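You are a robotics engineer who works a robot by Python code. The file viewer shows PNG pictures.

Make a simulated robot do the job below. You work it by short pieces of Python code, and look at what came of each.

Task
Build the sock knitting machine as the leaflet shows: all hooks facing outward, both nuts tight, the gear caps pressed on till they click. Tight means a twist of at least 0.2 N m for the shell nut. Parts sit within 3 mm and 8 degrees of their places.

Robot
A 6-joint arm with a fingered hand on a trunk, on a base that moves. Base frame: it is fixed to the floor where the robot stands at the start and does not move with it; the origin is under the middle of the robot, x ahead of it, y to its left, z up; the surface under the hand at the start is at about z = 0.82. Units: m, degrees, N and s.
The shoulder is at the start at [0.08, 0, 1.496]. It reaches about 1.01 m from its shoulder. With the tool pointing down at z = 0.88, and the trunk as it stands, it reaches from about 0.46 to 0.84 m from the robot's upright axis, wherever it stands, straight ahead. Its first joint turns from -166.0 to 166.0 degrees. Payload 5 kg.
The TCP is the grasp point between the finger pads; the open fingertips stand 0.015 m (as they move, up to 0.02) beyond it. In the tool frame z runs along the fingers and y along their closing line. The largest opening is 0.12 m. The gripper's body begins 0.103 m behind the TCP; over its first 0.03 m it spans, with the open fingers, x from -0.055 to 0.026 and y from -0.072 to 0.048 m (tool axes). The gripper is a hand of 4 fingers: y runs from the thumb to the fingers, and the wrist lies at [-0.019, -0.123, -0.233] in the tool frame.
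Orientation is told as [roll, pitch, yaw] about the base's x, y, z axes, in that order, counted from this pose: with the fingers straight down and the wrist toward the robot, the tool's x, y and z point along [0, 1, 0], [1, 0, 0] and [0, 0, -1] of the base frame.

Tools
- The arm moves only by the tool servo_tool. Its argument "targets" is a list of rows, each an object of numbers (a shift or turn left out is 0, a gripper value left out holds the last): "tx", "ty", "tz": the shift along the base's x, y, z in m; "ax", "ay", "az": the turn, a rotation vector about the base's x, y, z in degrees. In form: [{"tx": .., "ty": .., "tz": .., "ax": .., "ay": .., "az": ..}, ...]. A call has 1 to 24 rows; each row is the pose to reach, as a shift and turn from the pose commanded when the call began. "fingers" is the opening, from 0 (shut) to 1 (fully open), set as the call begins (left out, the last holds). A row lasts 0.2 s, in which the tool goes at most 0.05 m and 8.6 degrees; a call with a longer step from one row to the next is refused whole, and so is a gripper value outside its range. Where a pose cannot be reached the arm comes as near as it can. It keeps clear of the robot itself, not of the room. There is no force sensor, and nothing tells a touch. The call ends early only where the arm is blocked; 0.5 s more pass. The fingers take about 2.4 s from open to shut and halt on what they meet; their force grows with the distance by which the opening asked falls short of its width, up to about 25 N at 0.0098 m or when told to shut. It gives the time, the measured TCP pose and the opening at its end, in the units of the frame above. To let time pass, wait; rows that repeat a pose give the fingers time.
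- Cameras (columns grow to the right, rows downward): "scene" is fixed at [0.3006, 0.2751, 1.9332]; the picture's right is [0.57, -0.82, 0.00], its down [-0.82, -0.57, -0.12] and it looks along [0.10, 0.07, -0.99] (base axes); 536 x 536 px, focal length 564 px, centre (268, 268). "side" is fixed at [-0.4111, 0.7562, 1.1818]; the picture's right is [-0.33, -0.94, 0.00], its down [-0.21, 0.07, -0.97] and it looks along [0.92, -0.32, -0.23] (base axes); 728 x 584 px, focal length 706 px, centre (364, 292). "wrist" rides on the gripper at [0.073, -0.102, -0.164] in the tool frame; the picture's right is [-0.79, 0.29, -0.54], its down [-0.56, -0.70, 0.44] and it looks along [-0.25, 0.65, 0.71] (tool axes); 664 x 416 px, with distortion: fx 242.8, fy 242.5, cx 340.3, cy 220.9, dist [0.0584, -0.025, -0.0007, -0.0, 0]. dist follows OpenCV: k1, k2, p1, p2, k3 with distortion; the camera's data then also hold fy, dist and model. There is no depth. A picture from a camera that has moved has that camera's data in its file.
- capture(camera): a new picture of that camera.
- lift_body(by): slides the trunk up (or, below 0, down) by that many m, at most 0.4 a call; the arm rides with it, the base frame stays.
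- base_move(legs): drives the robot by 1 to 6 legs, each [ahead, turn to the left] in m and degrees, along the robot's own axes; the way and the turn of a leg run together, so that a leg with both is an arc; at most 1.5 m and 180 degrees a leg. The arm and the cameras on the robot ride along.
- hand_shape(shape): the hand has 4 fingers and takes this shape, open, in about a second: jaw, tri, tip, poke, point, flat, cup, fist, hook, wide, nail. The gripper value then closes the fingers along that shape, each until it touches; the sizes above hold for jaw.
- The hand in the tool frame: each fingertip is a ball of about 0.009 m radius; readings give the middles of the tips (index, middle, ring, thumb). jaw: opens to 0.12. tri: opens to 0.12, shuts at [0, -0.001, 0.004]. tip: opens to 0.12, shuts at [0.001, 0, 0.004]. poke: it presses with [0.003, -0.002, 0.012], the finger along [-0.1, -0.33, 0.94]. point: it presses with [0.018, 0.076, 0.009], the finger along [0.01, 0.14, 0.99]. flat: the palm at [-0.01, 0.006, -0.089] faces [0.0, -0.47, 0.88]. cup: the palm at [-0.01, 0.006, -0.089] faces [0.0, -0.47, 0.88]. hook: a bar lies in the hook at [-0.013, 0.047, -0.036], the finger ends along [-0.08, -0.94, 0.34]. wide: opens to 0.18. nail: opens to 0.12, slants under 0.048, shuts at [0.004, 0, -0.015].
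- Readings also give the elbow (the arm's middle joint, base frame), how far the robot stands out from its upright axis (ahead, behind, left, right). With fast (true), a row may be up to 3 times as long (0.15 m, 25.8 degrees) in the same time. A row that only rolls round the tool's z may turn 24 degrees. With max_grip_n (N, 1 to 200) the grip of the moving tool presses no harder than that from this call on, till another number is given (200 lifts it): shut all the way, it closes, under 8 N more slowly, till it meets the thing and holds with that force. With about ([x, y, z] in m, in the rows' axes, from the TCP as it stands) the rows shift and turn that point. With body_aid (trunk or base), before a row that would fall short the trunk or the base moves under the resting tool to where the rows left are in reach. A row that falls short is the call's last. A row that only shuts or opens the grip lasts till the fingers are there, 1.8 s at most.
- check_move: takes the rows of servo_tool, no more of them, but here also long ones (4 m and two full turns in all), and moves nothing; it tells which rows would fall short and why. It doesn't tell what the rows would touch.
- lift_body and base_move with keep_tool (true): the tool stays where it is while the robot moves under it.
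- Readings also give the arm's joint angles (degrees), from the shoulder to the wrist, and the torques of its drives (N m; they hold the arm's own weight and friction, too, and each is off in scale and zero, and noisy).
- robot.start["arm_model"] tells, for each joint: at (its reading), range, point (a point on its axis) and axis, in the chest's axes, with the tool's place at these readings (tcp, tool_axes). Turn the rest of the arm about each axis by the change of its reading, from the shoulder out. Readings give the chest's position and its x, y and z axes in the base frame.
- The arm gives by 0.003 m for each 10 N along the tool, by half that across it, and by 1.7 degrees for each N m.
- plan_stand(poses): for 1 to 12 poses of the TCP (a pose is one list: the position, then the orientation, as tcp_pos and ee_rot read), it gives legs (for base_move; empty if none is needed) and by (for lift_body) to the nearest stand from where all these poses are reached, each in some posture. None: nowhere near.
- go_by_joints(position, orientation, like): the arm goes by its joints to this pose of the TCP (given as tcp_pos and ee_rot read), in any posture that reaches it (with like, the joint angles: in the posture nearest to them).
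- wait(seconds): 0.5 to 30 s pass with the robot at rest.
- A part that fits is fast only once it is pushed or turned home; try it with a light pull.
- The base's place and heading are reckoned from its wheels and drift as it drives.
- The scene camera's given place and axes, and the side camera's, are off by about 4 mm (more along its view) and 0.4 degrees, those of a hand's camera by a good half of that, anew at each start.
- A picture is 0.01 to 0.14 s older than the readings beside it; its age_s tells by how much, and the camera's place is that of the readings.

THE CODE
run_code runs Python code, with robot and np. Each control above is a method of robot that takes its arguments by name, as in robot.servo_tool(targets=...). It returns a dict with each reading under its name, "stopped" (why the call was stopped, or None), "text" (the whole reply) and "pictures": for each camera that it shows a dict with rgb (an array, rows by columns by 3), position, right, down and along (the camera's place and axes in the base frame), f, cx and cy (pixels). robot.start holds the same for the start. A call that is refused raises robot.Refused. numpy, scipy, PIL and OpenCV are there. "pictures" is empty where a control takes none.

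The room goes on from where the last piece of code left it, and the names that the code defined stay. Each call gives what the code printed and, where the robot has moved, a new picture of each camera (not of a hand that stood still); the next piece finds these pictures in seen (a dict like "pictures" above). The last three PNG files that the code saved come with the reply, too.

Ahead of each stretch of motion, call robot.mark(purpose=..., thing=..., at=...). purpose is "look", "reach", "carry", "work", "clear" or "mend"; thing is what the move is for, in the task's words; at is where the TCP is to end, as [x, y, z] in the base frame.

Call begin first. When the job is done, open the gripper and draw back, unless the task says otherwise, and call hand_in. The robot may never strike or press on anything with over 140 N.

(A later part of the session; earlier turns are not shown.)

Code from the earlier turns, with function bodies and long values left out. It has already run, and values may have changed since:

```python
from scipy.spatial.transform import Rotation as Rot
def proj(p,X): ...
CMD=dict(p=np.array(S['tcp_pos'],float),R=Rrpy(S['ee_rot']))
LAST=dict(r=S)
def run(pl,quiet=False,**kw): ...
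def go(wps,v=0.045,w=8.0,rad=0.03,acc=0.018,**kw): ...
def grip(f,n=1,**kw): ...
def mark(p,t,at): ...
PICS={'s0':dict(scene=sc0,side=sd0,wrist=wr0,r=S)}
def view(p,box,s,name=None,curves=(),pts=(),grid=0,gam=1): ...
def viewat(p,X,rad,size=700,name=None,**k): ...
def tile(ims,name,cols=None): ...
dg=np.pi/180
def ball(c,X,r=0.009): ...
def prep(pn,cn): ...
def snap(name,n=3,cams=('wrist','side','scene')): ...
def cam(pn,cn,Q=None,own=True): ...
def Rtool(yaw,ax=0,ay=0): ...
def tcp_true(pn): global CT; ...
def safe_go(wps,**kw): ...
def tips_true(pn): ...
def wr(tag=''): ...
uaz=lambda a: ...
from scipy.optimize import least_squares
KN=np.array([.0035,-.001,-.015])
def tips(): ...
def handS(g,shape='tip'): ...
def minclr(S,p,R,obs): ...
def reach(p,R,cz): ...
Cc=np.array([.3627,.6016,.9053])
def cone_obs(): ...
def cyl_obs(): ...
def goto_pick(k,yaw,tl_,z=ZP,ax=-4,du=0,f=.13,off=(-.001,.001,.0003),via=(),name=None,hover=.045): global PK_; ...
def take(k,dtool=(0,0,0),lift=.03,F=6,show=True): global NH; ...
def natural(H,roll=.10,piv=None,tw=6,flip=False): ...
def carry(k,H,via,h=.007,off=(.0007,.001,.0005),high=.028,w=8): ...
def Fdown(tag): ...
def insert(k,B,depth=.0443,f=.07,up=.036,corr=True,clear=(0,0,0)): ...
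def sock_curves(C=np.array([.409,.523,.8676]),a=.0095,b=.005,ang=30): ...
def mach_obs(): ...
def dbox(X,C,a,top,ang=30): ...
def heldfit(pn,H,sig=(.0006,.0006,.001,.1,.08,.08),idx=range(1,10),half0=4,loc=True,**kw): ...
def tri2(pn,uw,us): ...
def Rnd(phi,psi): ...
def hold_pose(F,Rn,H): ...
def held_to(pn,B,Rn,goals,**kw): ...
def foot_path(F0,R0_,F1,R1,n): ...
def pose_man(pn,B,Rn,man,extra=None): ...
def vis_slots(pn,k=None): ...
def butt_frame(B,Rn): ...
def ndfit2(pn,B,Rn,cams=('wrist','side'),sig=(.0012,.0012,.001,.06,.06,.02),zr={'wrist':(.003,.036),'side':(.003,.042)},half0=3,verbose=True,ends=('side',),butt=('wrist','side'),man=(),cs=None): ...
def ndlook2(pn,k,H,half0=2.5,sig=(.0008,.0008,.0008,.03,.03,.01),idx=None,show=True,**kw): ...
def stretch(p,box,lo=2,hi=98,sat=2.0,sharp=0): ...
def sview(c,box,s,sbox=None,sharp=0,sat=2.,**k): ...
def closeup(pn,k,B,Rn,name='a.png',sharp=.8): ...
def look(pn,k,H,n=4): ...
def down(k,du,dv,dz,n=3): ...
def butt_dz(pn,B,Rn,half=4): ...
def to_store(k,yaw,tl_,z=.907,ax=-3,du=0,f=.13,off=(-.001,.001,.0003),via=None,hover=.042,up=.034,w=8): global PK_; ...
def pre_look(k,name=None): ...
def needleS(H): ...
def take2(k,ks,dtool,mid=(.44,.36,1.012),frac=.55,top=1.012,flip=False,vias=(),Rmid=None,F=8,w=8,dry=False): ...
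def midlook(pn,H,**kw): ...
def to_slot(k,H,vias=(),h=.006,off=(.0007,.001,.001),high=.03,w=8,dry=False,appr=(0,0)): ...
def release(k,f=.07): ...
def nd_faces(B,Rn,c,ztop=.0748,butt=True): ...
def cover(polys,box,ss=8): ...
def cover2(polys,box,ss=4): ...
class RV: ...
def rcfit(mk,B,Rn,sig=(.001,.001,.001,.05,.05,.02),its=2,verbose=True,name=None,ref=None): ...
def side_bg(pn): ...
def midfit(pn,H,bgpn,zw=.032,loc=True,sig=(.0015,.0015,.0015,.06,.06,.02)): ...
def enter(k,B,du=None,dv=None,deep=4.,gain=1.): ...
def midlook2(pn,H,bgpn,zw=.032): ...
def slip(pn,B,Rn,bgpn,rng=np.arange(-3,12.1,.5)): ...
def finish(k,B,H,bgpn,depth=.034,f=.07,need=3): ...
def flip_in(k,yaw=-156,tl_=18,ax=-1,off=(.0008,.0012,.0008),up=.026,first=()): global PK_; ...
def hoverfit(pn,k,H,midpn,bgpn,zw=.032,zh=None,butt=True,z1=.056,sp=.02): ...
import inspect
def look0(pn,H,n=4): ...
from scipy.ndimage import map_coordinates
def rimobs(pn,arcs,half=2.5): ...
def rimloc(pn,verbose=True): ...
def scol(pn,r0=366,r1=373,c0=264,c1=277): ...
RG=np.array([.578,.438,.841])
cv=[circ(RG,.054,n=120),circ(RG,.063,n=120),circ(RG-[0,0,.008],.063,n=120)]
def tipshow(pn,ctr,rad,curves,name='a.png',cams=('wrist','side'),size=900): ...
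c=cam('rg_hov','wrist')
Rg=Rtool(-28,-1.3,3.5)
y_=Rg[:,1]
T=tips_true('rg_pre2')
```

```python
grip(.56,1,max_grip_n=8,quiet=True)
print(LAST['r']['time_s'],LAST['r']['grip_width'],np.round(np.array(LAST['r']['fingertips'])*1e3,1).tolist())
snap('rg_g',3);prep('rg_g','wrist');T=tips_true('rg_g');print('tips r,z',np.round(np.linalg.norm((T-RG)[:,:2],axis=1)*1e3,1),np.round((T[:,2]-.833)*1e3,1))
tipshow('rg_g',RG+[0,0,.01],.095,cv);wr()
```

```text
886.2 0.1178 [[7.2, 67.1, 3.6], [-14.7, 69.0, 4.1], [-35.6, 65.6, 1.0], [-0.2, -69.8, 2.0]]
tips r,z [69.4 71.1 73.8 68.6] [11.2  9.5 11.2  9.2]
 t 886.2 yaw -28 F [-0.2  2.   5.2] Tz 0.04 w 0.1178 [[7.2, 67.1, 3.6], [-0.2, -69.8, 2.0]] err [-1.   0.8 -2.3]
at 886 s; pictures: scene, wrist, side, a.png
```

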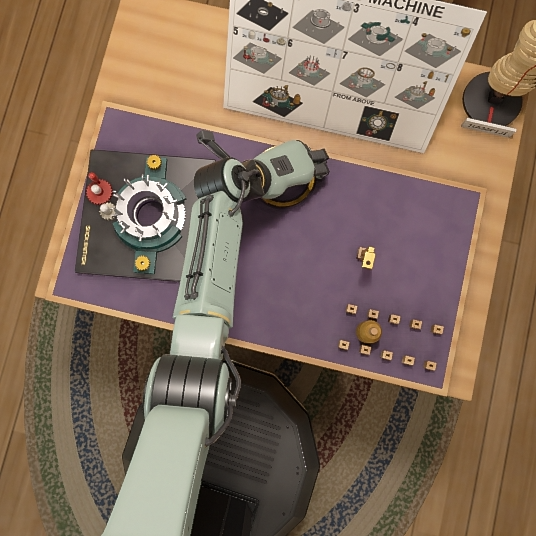

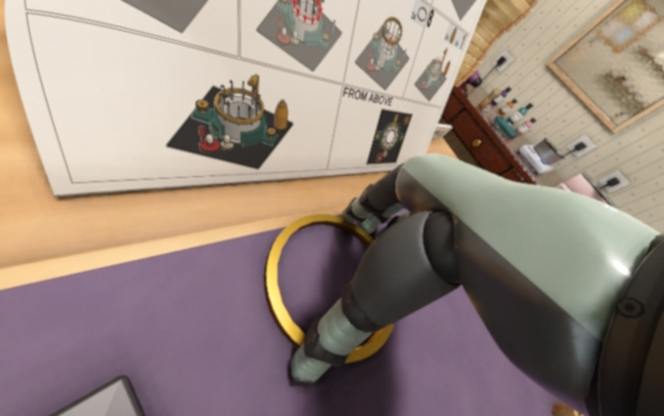

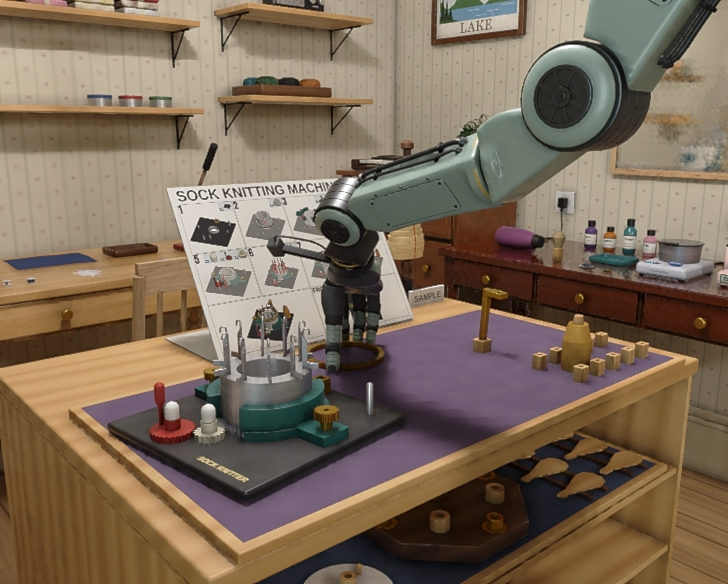

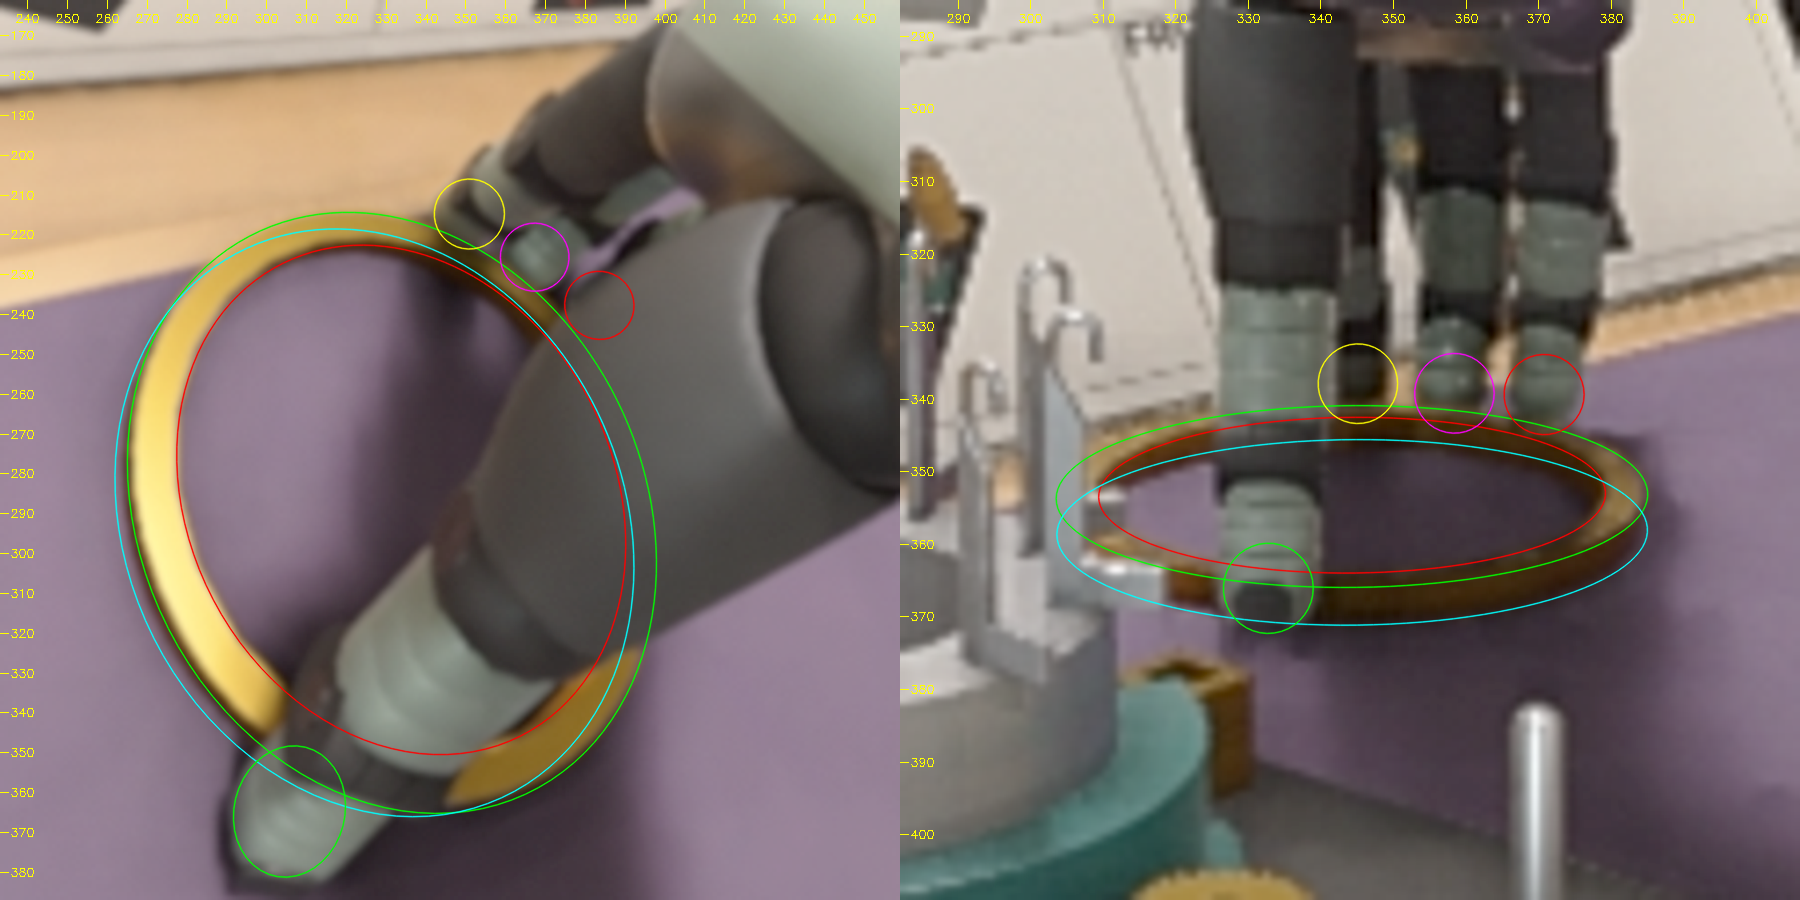

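```python
mark('carry','brass ring',Cc+[0,0,.02])
p0=CMD['p'].copy();run([(p0+[0,0,z],CMD['R']) for z in(.002,.005,.010,.016)],quiet=True)
print(LAST['r']['time_s'],LAST['r']['grip_width'],np.round(np.array(LAST['r']['fingertips'])*1e3,1).tolist());wr()
snap('rg_l',4);prep('rg_l','wrist');pg_,Rg_=tcp_true('rg_g');RH=((RG-pg_)@Rg_,Rg_.T@[0,0,1.])
def ringc(C,n,rs=((.054,0),(.063,0),(.063,.008),(.054,.008))):
    a=np.cross(n,[0,1,0]);a/=np.linalg.norm(a);b=np.cross(n,a);t=np.linspace(0,2*np.pi,121)[:,None]
    return [C-n*d+r*(np.cos(t)*a+np.sin(t)*b) for r,d in rs]
p,R=tcp_true('rg_l');C,n=p+R@RH[0],R@RH[1];print(C,n);tipshow('rg_l',C,.095,ringc(C,n)[:3])
```

```text
887.5 0.1075 [[8.0, 58.4, 5.3], [-13.2, 59.9, 5.1], [-36.4, 59.2, 0.8], [-0.2, -55.4, 5.8]]
 t 887.5 yaw -28 F [0.5 0.3 0.4] Tz -0.02 w 0.1075 [[8.0, 58.4, 5.3], [-0.2, -55.4, 5.8]] err [-2.2  1.5  1.1]
[0.5771 0.4394 0.8544] [ 0.0059 -0.002   1.    ]
at 888 s; pictures: scene, wrist, side, a.png
```

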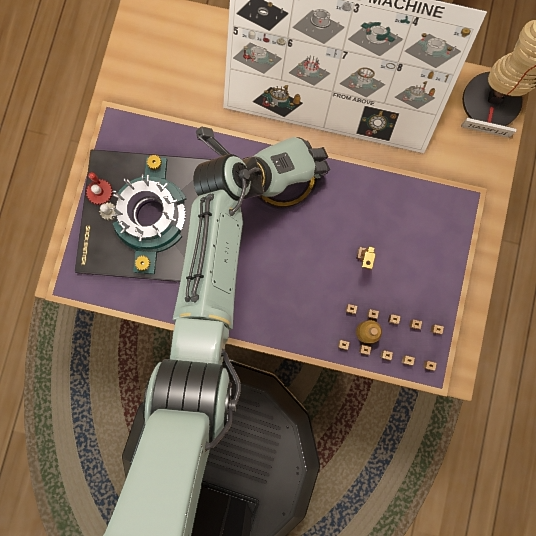

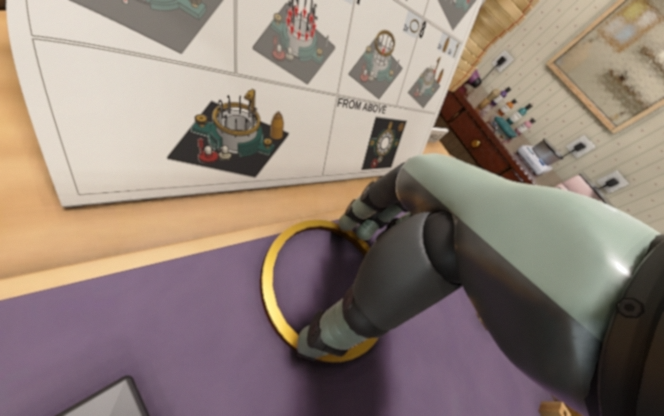

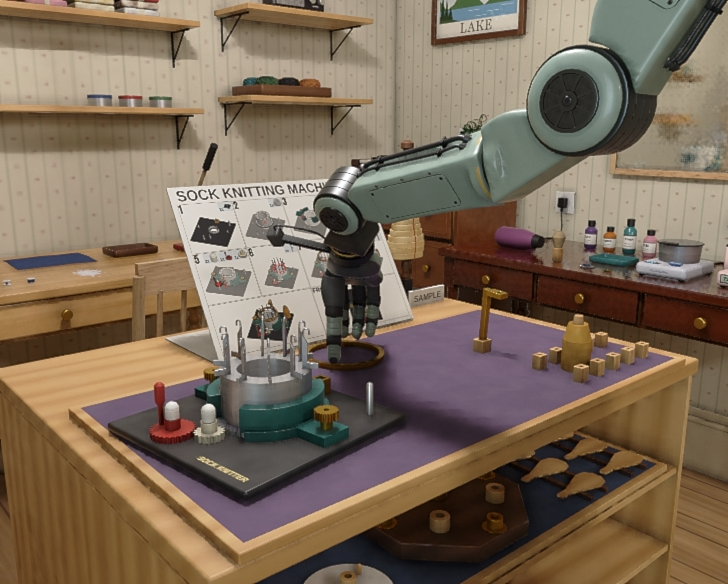

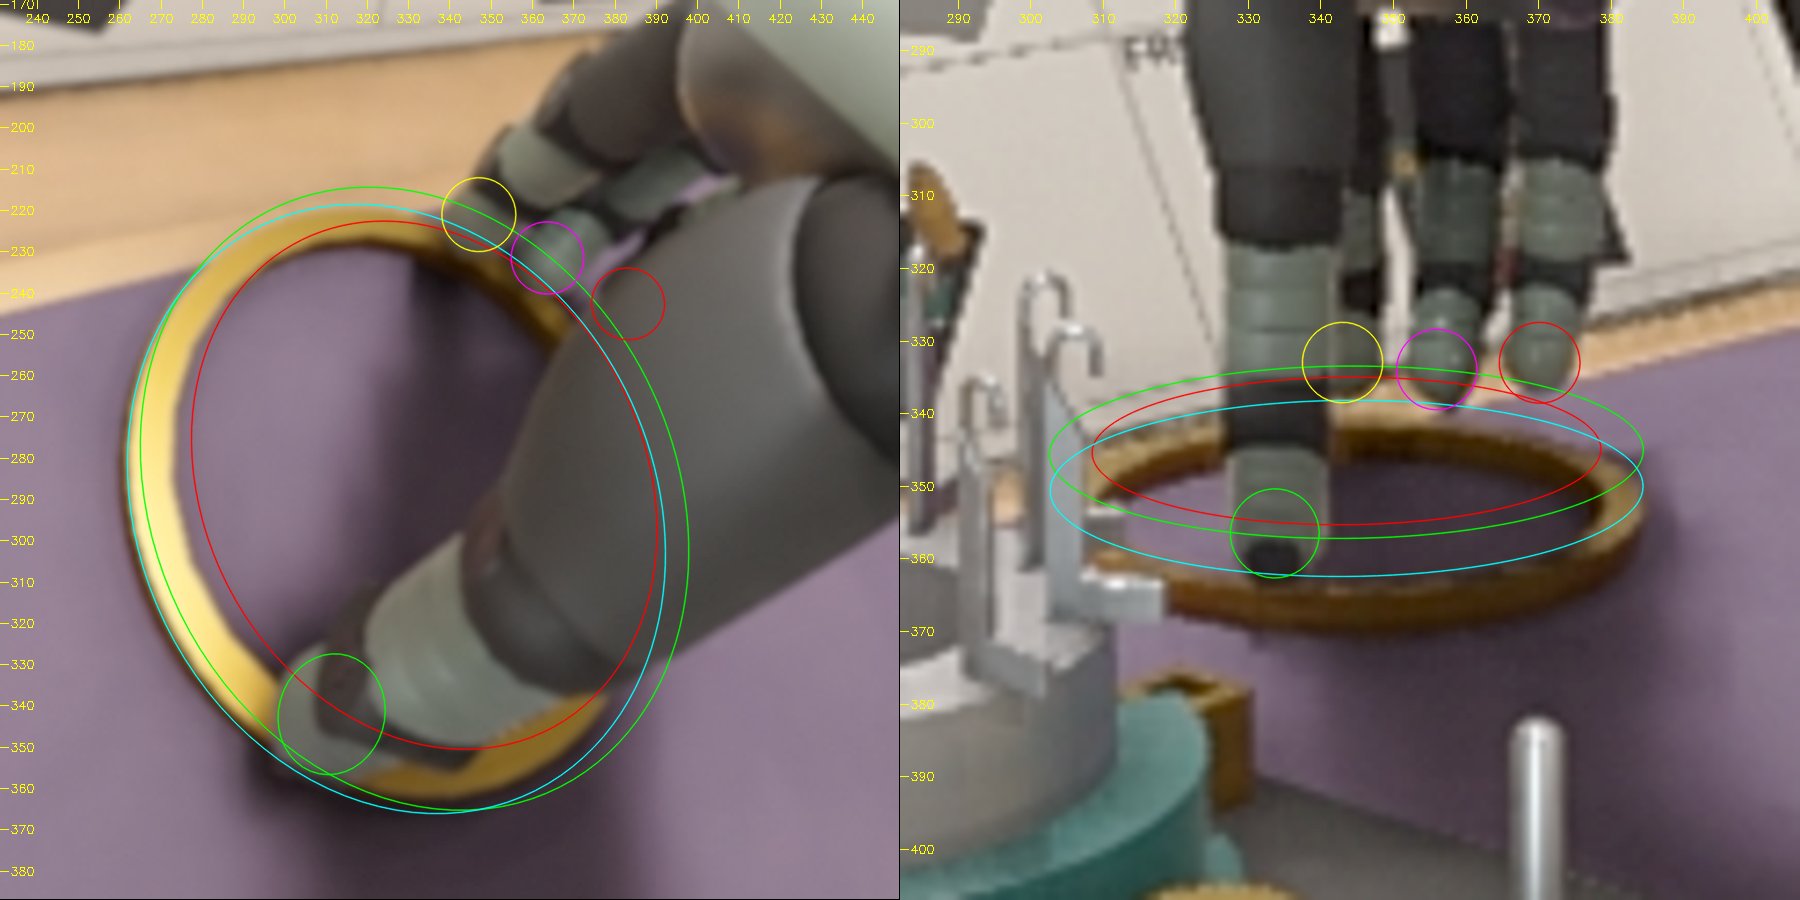

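```python
print(KN)
for pn,d in PICS.items():
    r=d['r']
    if r['shape']=='nail': print(pn,r['grip_width'],np.round(np.array(r['fingertips'])[[0,3]]*1e3,1).tolist(),r['tcp_pos'],r['ee_rot'])
ims=[]
for pn in('rec1','rec2','rec3','rec4','rec5','rec6'):
    T=tips_true(pn);c=cam(pn,'side');ims.append(viewat(c,(T[0]+T[3])/2,.04,620,gam=.7,grid=10,curves=[ball(c,T[0]),ball(c,T[3])]))
tile(ims,'a.png',3)
ims=[]
for pn in('rec1','rec2','rec3','rec4','rec5','rec6'):
    T=tips_true(pn);c=cam(pn,'wrist');ims.append(viewat(c,(T[0]+T[3])/2,.04,620,gam=.7,grid=10,curves=[ball(c,T[0]),ball(c,T[3])]))
tile(ims,'b.png',3)
```

```text
[ 0.0035 -0.001  -0.015 ]
cB2_hov 0.114 [[-0.5, 65.9, 4.0], [0.6, -68.0, 2.9]] [0.6298, 0.1401, 0.9237] [27.8, 0.2, -41.6]
cB2_pre 0.038 [[3.9, 26.9, -15.1], [2.5, -29.4, -15.6]] [0.6318, 0.1422, 0.8617] [27.9, 0.3, -41.6]
cB2_pre2 0.038 [[3.9, 26.9, -15.1], [2.5, -29.4, -15.6]] [0.6318, 0.1422, 0.8617] [27.9, 0.3, -41.6]
cB2_g0 0.0249 [[4.1, 21.7, -14.9], [4.2, -22.1, -16.5]] [0.6373, 0.1433, 0.829] [24.0, 0.2, -41.5]
cB2_g1 0.0249 [[4.1, 21.7, -14.9], [4.2, -22.1, -16.5]] [0.6346, 0.1428, 0.8263] [24.0, 0.2, -41.5]
cB2_g2 0.0167 [[5.8, 14.9, -14.8], [2.8, -18.3, -16.9]] [0.6335, 0.1418, 0.8258] [24.0, 0.2, -41.5]
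cB2_l0 0.0084 [[4.5, 12.2, -13.4], [3.2, -17.1, -16.9]] [0.6338, 0.1427, 0.8343] [24.0, 0.2, -41.5]
cB2_l1 0.0084 [[4.5, 12.2, -13.4], [3.2, -17.1, -16.9]] [0.6338, 0.1427, 0.8343] [24.0, 0.2, -41.5]
cB2_l2 0.0084 [[4.5, 12.2, -13.4], [3.2, -17.1, -16.9]] [0.634, 0.1428, 0.8343] [24.0, 0.2, -41.5]
cB2_over 0.0081 [[4.8, 10.9, -14.7], [3.2, -17.1, -16.9]] [0.3318, 0.6678, 0.8931] [-62.2, -8.2, 48.4]
cB2_o2 0.0075 [[5.0, 12.1, -14.3], [3.2, -17.1, -16.9]] [0.3312, 0.6687, 0.8831] [-62.1, -8.2, 48.4]
cB2_o3 0.0075 [[5.0, 12.1, -14.3], [3.2, -17.1, -16.9]] [0.3325, 0.6683, 0.876] [-62.1, -8.2, 48.4]
cB2_o4 0.008 [[5.1, 10.7, -14.8], [2.9, -17.0, -16.2]] [0.3315, 0.6691, 0.8749] [-62.1, -8.2, 48.4]
cB2_o5 0.0197 [[3.9, 18.8, -13.0], [3.1, -20.4, -16.4]] [0.3314, 0.669, 0.8737] [-62.1, -8.2, 48.4]
cB2_o6 0.0195 [[3.9, 18.8, -13.0], [3.1, -20.4, -16.4]] [0.3305, 0.6696, 0.9104] [-61.9, -8.3, 48.4]
rec1 0.0154 [[4.5, 17.7, -15.6], [2.6, -17.2, -16.4]] [0.3855, 0.4743, 0.8502] [0.0, -3.7, 39.8]
rec2 0.0154 [[4.5, 17.7, -15.6], [2.6, -17.2, -16.4]] [0.3868, 0.4762, 0.8398] [0.0, -3.7, 39.8]
rec3 0.0004 [[4.3, 7.9, -15.4], [2.9, -12.2, -15.9]] [0.3859, 0.4753, 0.8386] [0.0, -3.7, 39.8]
rec4 0.0004 [[4.3, 7.9, -15.4], [2.9, -12.2, -15.9]] [0.3859, 0.4754, 0.846] [0.0, -3.7, 39.8]
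rec5 0.0003 [[4.3, 7.9, -15.4], [2.9, -12.2, -15.9]] [0.3865, 0.4759, 0.8593] [0.0, -3.7, 39.8]
rec6 0.0001 [[4.7, 7.9, -14.7], [3.9, -10.8, -15.6]] [0.3864, 0.4759, 0.8596] [0.0, -3.7, 39.8]
rec7 0.0001 [[4.7, 7.9, -14.7], [3.9, -10.8, -15.6]] [0.386, 0.4758, 0.8716] [0.0, -3.7, 39.8]
rec8 0.0001 [[4.7, 7.9, -14.7], [3.9, -10.8, -15.6]] [0.4549, 0.4986, 0.9228] [-35.8, -2.6, 55.6]
rec9 0.0001 [[4.7, 7.9, -14.7], [3.9, -10.8, -15.6]] [0.4357, 0.508, 0.9241] [-50.8, -4.5, 56.9]
rec10 0.0001 [[4.7, 7.9, -14.7], [3.9, -10.8, -15.6]] [0.4176, 0.5197, 0.9182] [-67.8, -6.0, 58.5]
at 888 s; pictures: a.png, b.png
```

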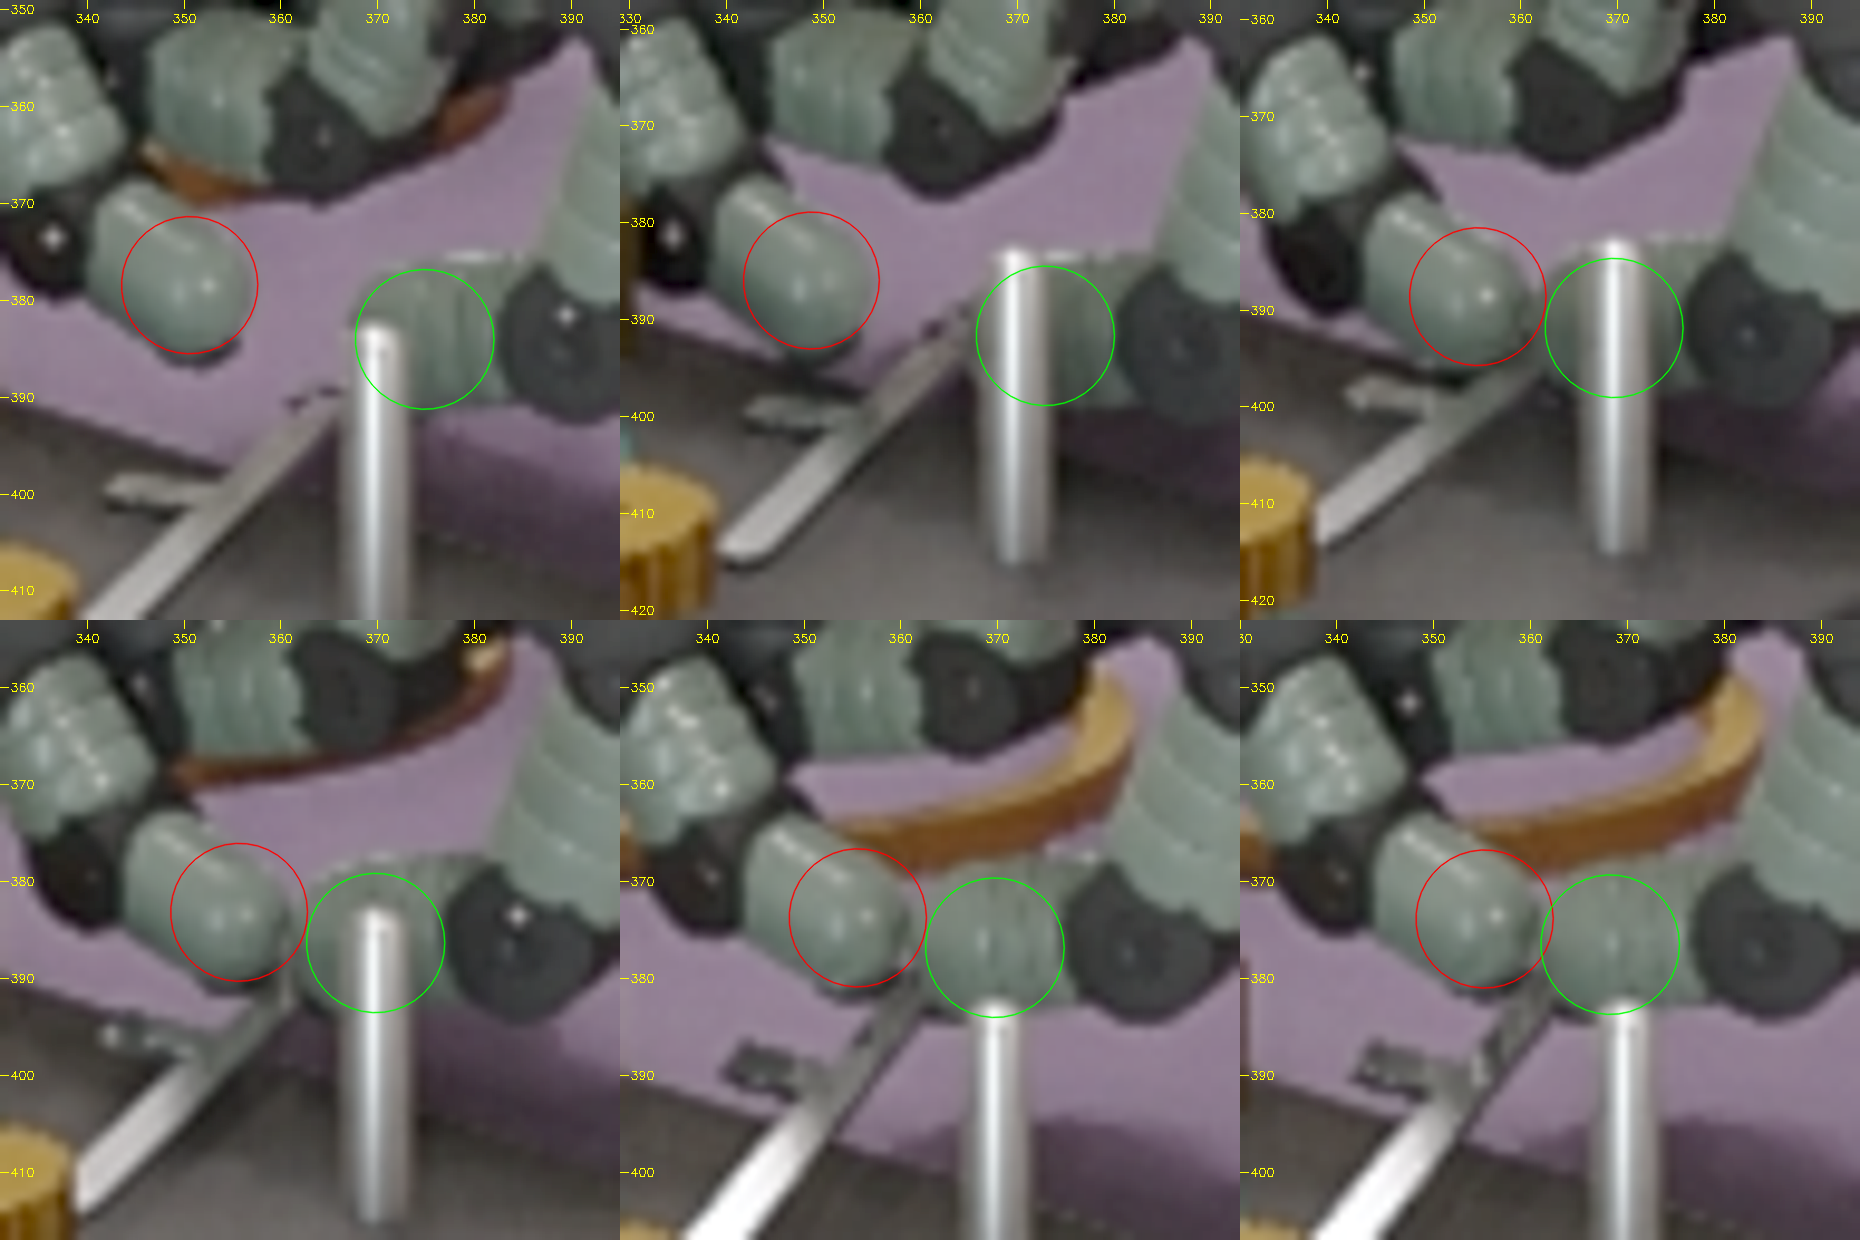

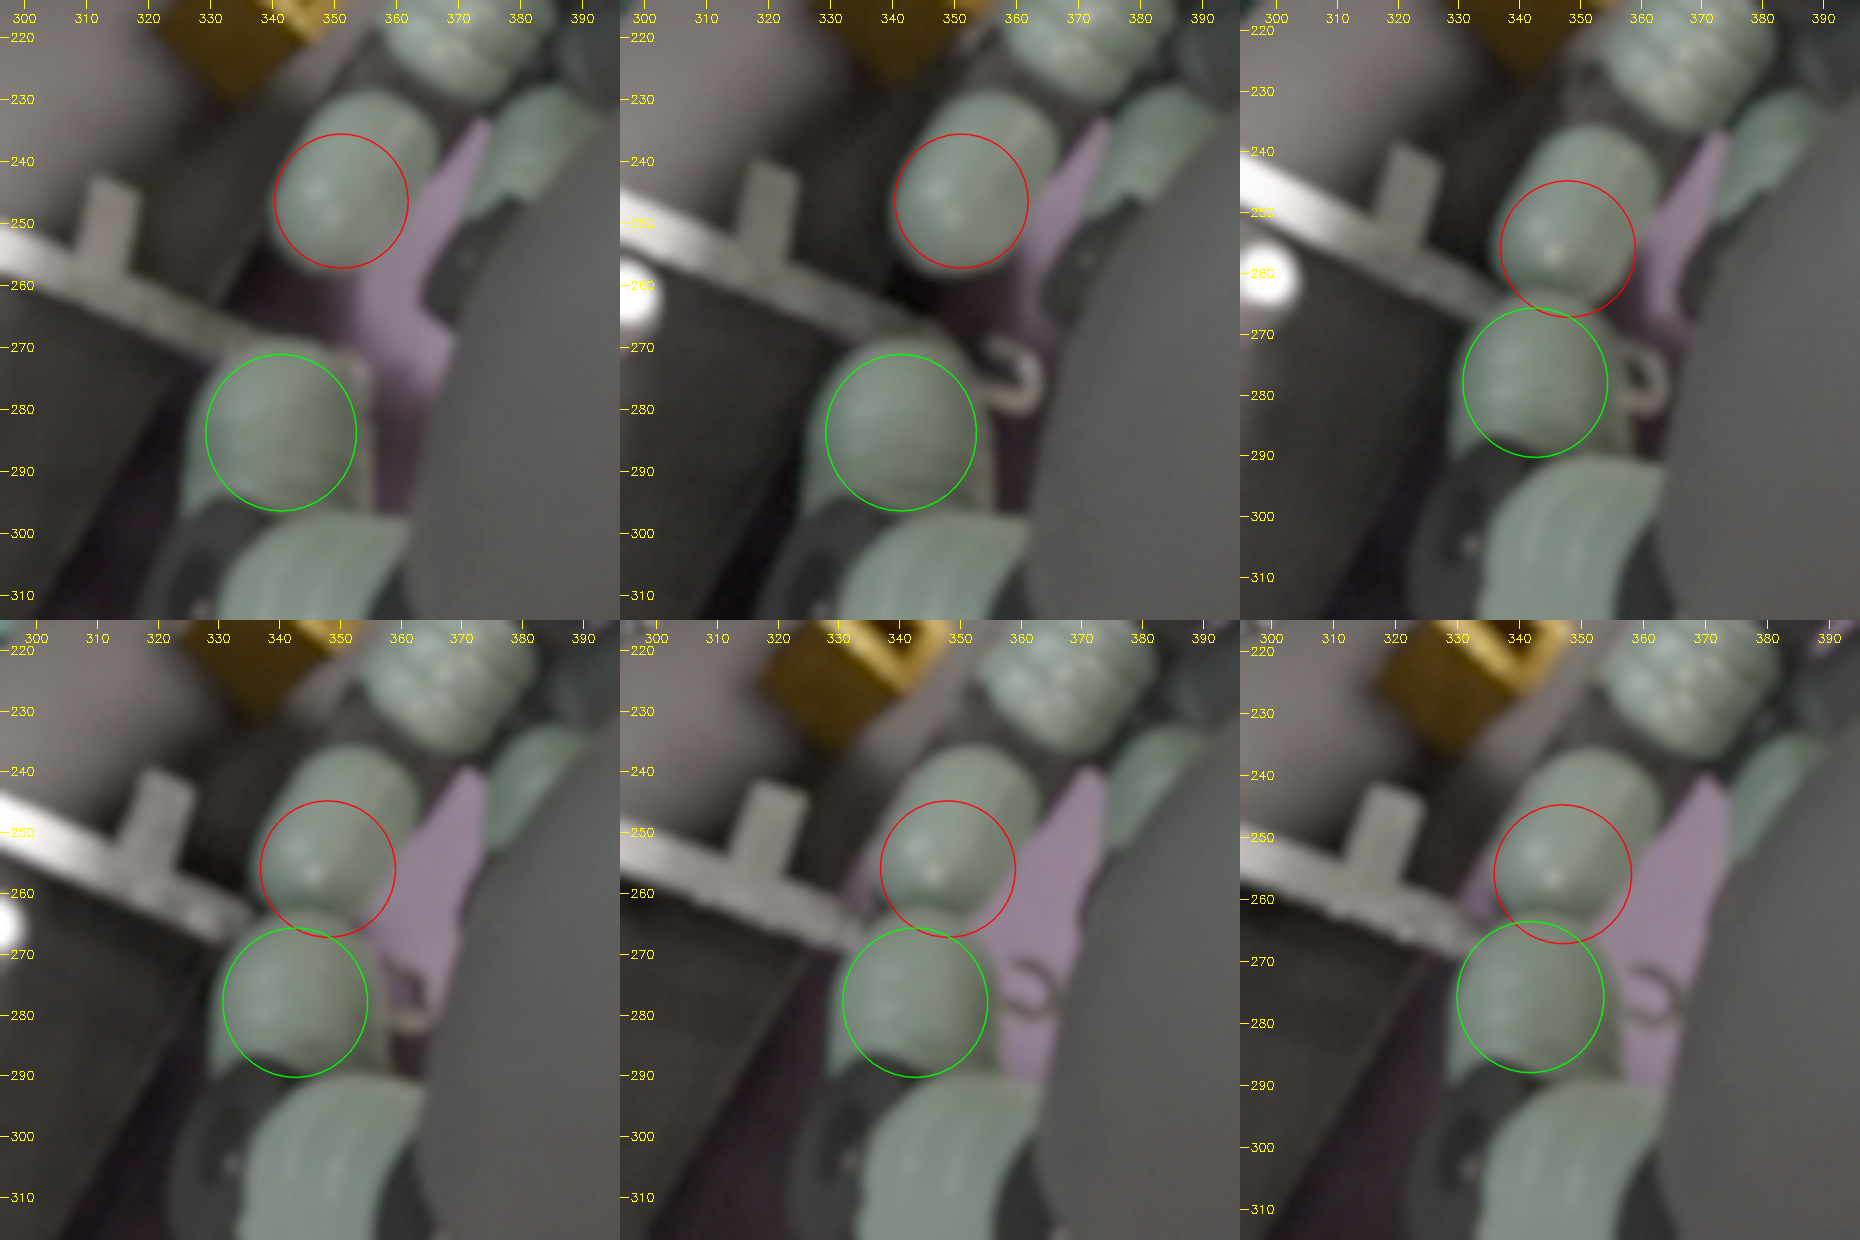

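```python
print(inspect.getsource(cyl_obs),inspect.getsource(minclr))
obc=cyl_obs();obc.pop('cyl')
def ring_place(yaw,ax,ay,h,daz=0):
    """ball mid-point over the wall, 8.6 mm over the ring's underside, which is h over the butts"""
    a=(yaw+180+daz)*dg;G=np.array([Cc[0]+.0585*np.cos(a),Cc[1]+.0585*np.sin(a),.9116+h+.0086]);R=Rtool(yaw+daz,ax,ay);return G-R@KN,R
for ay in(0,-10,-16,-22,-28):
  for ax in(-3,-15):
    o=[]
    for h in(.025,.015,.008,0):
        best=max((minclr(handS(32,'nail'),*ring_place(84.1,ax,ay,h,d),obc)[::-1],d) for d in(-3,-2,-1,0,1,2,3));o.append((best[0][0],best[0][1],best[1]))
    print(ay,ax,o,np.round(reach(*ring_place(84.1,ax,ay,.05),1.558)[::2],2))
```

```text
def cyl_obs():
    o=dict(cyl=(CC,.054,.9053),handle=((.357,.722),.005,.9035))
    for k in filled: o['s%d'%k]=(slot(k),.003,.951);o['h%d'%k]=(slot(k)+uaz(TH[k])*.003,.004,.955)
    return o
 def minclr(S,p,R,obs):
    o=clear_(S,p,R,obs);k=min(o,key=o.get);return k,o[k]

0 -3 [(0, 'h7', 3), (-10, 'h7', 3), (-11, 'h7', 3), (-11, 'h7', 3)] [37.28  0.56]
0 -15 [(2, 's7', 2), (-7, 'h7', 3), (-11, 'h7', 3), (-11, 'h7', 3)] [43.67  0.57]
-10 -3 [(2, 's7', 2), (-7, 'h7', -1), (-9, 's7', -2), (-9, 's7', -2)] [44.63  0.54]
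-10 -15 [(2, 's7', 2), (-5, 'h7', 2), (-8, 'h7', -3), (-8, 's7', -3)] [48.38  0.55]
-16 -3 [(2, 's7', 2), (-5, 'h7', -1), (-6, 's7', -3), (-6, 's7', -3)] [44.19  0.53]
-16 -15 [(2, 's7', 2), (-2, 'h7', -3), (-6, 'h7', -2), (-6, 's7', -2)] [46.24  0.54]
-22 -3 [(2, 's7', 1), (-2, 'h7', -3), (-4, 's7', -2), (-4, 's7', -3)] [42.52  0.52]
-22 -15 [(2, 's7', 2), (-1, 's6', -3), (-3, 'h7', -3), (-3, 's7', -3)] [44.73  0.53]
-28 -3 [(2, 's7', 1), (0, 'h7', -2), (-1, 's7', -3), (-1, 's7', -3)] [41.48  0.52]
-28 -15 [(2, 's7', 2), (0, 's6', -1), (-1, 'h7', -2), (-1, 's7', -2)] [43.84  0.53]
at 888 s; pictures: none, as the robot has not moved
```

```python
yw=72;Rn_=Rtool(yw,-2,-10);G=np.r_[RG[:2]+.0585*uaz(yw+180)[:2],.833+.009];pN=G-Rn_@KN;print(pN)
mark('mend','brass ring',pN)
LAST['r']=robot.hand_shape(shape='nail')
tg=pN+[.001,.0015,.02]
wps=[(np.array([.572,.42,.872]),Rtool(10,-2,-2)),(tg+[0,0,.008],Rtool(62,-2,-9)),(tg,Rn_,.01)]
safe_go(wps,rad=.02,fingers=.17,max_grip_n=20)
snap('rn_hov',4);prep('rn_hov','wrist');tips()
def ringfit(pns,C0,n0=(0,0,1.),free=(0,1),rs=(.054,.063),verbose=True):
    """fit the top face's two edges; free: 0,1,2 shift, 3,4 tilt"""
    C=np.array(C0,float);n0=np.array(n0,float);x=np.zeros(5)
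    def pose(x): return C+x[:3]*1e-3,Rot.from_rotvec([x[3]*dg,x[4]*dg,0]).apply(n0)
    def pts(x):
        c_,n=pose(x);a=np.cross([0,1,0],n);a/=np.linalg.norm(a);b=np.cross(n,a);t=np.arange(0,360,4.)[:,None]*dg;e=np.cos(t)*a+np.sin(t)*b;return c_,n,e,np.cross(n,e)
    for it,half in enumerate((4,2.5,2)):
        O=[]
        for pn,cn in pns:
            c=cam(pn,cn);f=c['f32'];Y=(f[...,0]+f[...,1])/2-f[...,2];c_,n,e,tt=pts(x);view_=c['position']-c_
            for r_,sg in((rs[0],-1),(rs[1],1)):
                for j in range(len(e)):
                    d_=.008 if sg*(e[j]@(c['position']-c_-e[j]*r_))>0 else 0
                    if d_ and cn!='side': continue
                    P=c_+e[j]*r_-n*d_;uv=proj(c,P);t2=proj(c,P+tt[j]*1e-3)-uv;t2/=np.linalg.norm(t2);nn=np.array([t2[1],-t2[0]]);nn*=np.sign(nn@(proj(c,P+(sg*e[j]-(n if d_ else 0))*1e-3)-uv))
                    s=np.arange(-min(half,2.5),half+.01,.25);Q=uv+s[:,None]*nn-.5;I=map_coordinates(Y,[Q[:,1],Q[:,0]],order=1)
                    if I[:6].max()<40 or I[-1]>22: continue
                    k0=np.argmax(I);lev=(I[k0]+I[-1])/2;k=k0+np.argmax(I[k0:]<lev);O.append((c,r_,j,d_,uv+(s[k-1]+(I[k-1]-lev)/(I[k-1]-I[k])*.25)*nn,nn,cn))
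        def res(y):
            z=x.copy();z[list(free)]=y[:-1];c_,n,e,_=pts(z);return np.array([(proj(c,c_+e[j]*(r_+(y[-1]*1e-3 if r_>.06 else -y[-1]*1e-3))-n*d_)-u)@nn for c,r_,j,d_,u,nn,cn in O]+[y[-1]*.5])
        s=least_squares(res,np.r_[x[list(free)],0],loss='soft_l1',f_scale=.3);x[list(free)]=s.x[:-1]
    if verbose: print('ring',len(O),np.round(x,2),'wider',round(s.x[-1],2),'med',round(float(np.median(abs(s.fun))),2))
    return pose(x)
for cn in('wrist','scene'): RG2,_=ringfit([('rn_hov',cn)],RG)
RG2,_=ringfit([('rn_hov','wrist')],RG);T=tips_true('rn_hov');print(RG2,'tips r,z',np.round(np.linalg.norm((T-RG2)[:,:2],axis=1)*1e3,1),np.round((T[:,2]-.833)*1e3,1))
tipshow('rn_hov',G+[0,0,.01],.06,ringc(RG2,np.array([0,0,1.]))[:3])
```

```text
[0.5661 0.3819 0.8279]
t 892.1 tcp [0.5668, 0.382, 0.8461] [-10.0, -1.9, 72.0] err mm [-0.3 -1.4 -1.8] deg [-0.08  0.03 -0.17] w 0.0201 stop None
   q [11.3, 22.6, 0.0, 53.0, 38.6, -55.8, -85.7] tq [-0.75, 19.79, 1.14, 10.27, 1.32, 0.22, 0.19] chest [-0.0798, 0.1867, 1.5575]
t 892.1 gap 40.8 w 0.0201 [[3.5, 20.5, -13.7], [2.8, -20.3, -15.5]]
ring 47 [ 2.09 -1.25  0.    0.    0.  ] wider -0.57 med 0.08
ring 17 [0.51 0.89 0.   0.   0.  ] wider 0.19 med 0.13
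ring 47 [ 2.09 -1.25  0.    0.    0.  ] wider -0.57 med 0.08
[0.5801 0.4368 0.841 ] tips r,z [37.3 65.2 73.1 78.1] [25.9 69.1 82.9 26.4]
at 892 s; pictures: scene, wrist, side, a.png
```

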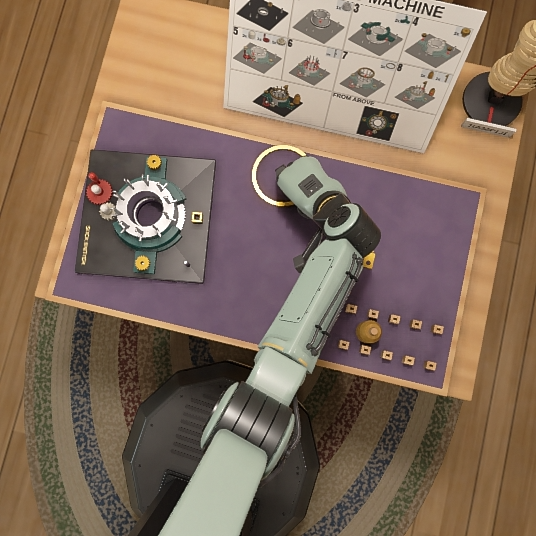

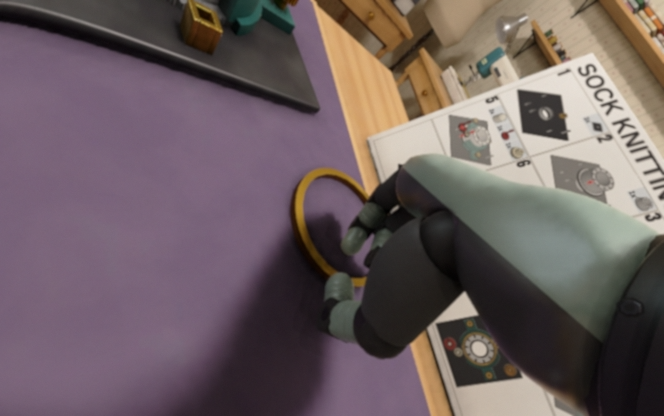

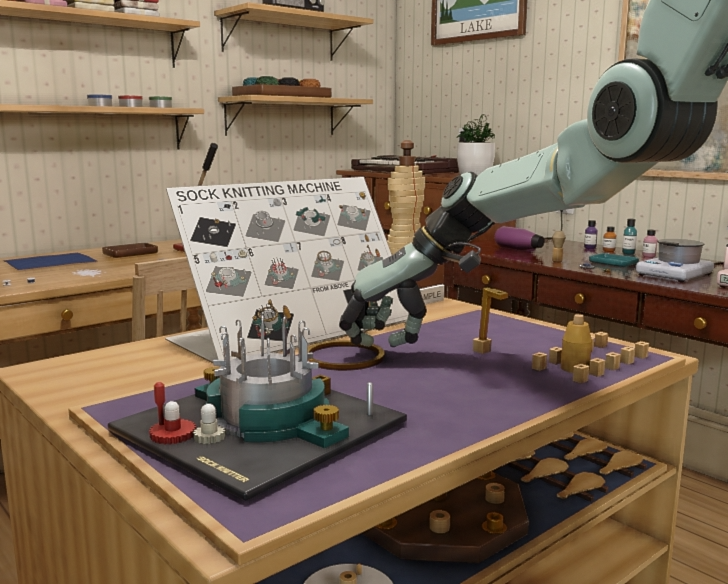

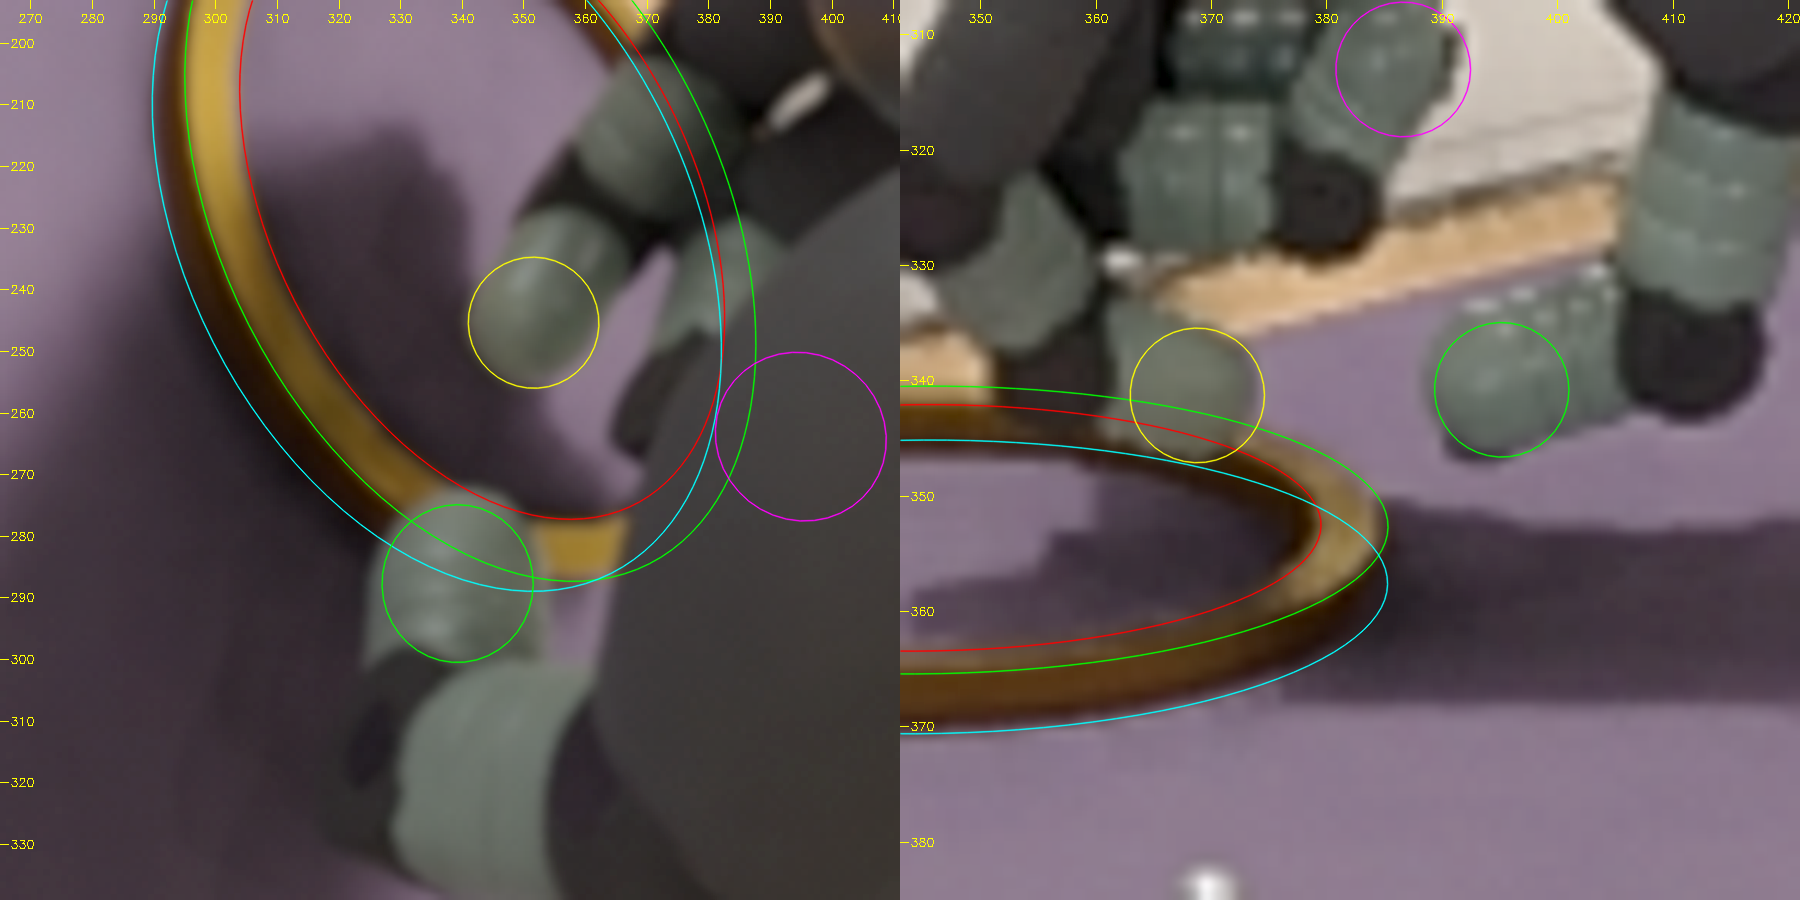

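```python
d=T[0]-T[3];d[2]=0;d/=np.linalg.norm(d);print('line misses centre by',np.round(np.cross(d,RG2-T[3])[2]*1e3,1),'dir',np.degrees(np.arctan2(d[1],d[0])))
wr('free')
go([(CMD['p']+[0,0,-.0172],None,.006)],quiet=True);wr()
snap('rn_pre',3);prep('rn_pre','wrist');RG2,_=ringfit([('rn_pre','wrist')],RG2);T=tips_true('rn_pre');print('tips r,z',np.round(np.linalg.norm((T-RG2)[[0,3],:2],axis=1)*1e3,1),np.round((T[[0,3],2]-.833)*1e3,1))
tipshow('rn_pre',G+[0,0,.005],.05,ringc(RG2,np.array([0,0,1.]))[:3])
tile([view(cam('rn_hov','wrist'),(425,305,535,395),10,gam=.7,grid=50)],'b.png')
```

```text
line misses centre by -1.4 dir 72.46057605089777
free t 892.1 yaw 72 F [ 0.5  0.3 -1. ] Tz 0.00 w 0.0201 [[3.5, 20.5, -13.7], [2.8, -20.3, -15.5]] err [ 0.2 -1.5  1.7]
 t 892.9 yaw 72 F [ 0.1 -0.3 -1.5] Tz -0.06 w 0.0201 [[3.5, 20.5, -13.7], [2.8, -20.3, -15.5]] err [0.9 0.  2. ]
ring 40 [ 0.75 -0.02  0.    0.    0.  ] wider -0.53 med 0.05
tips r,z [37.1 77.9] [8.6 9.1]
at 893 s; pictures: scene, wrist, side, a.png, b.png
```

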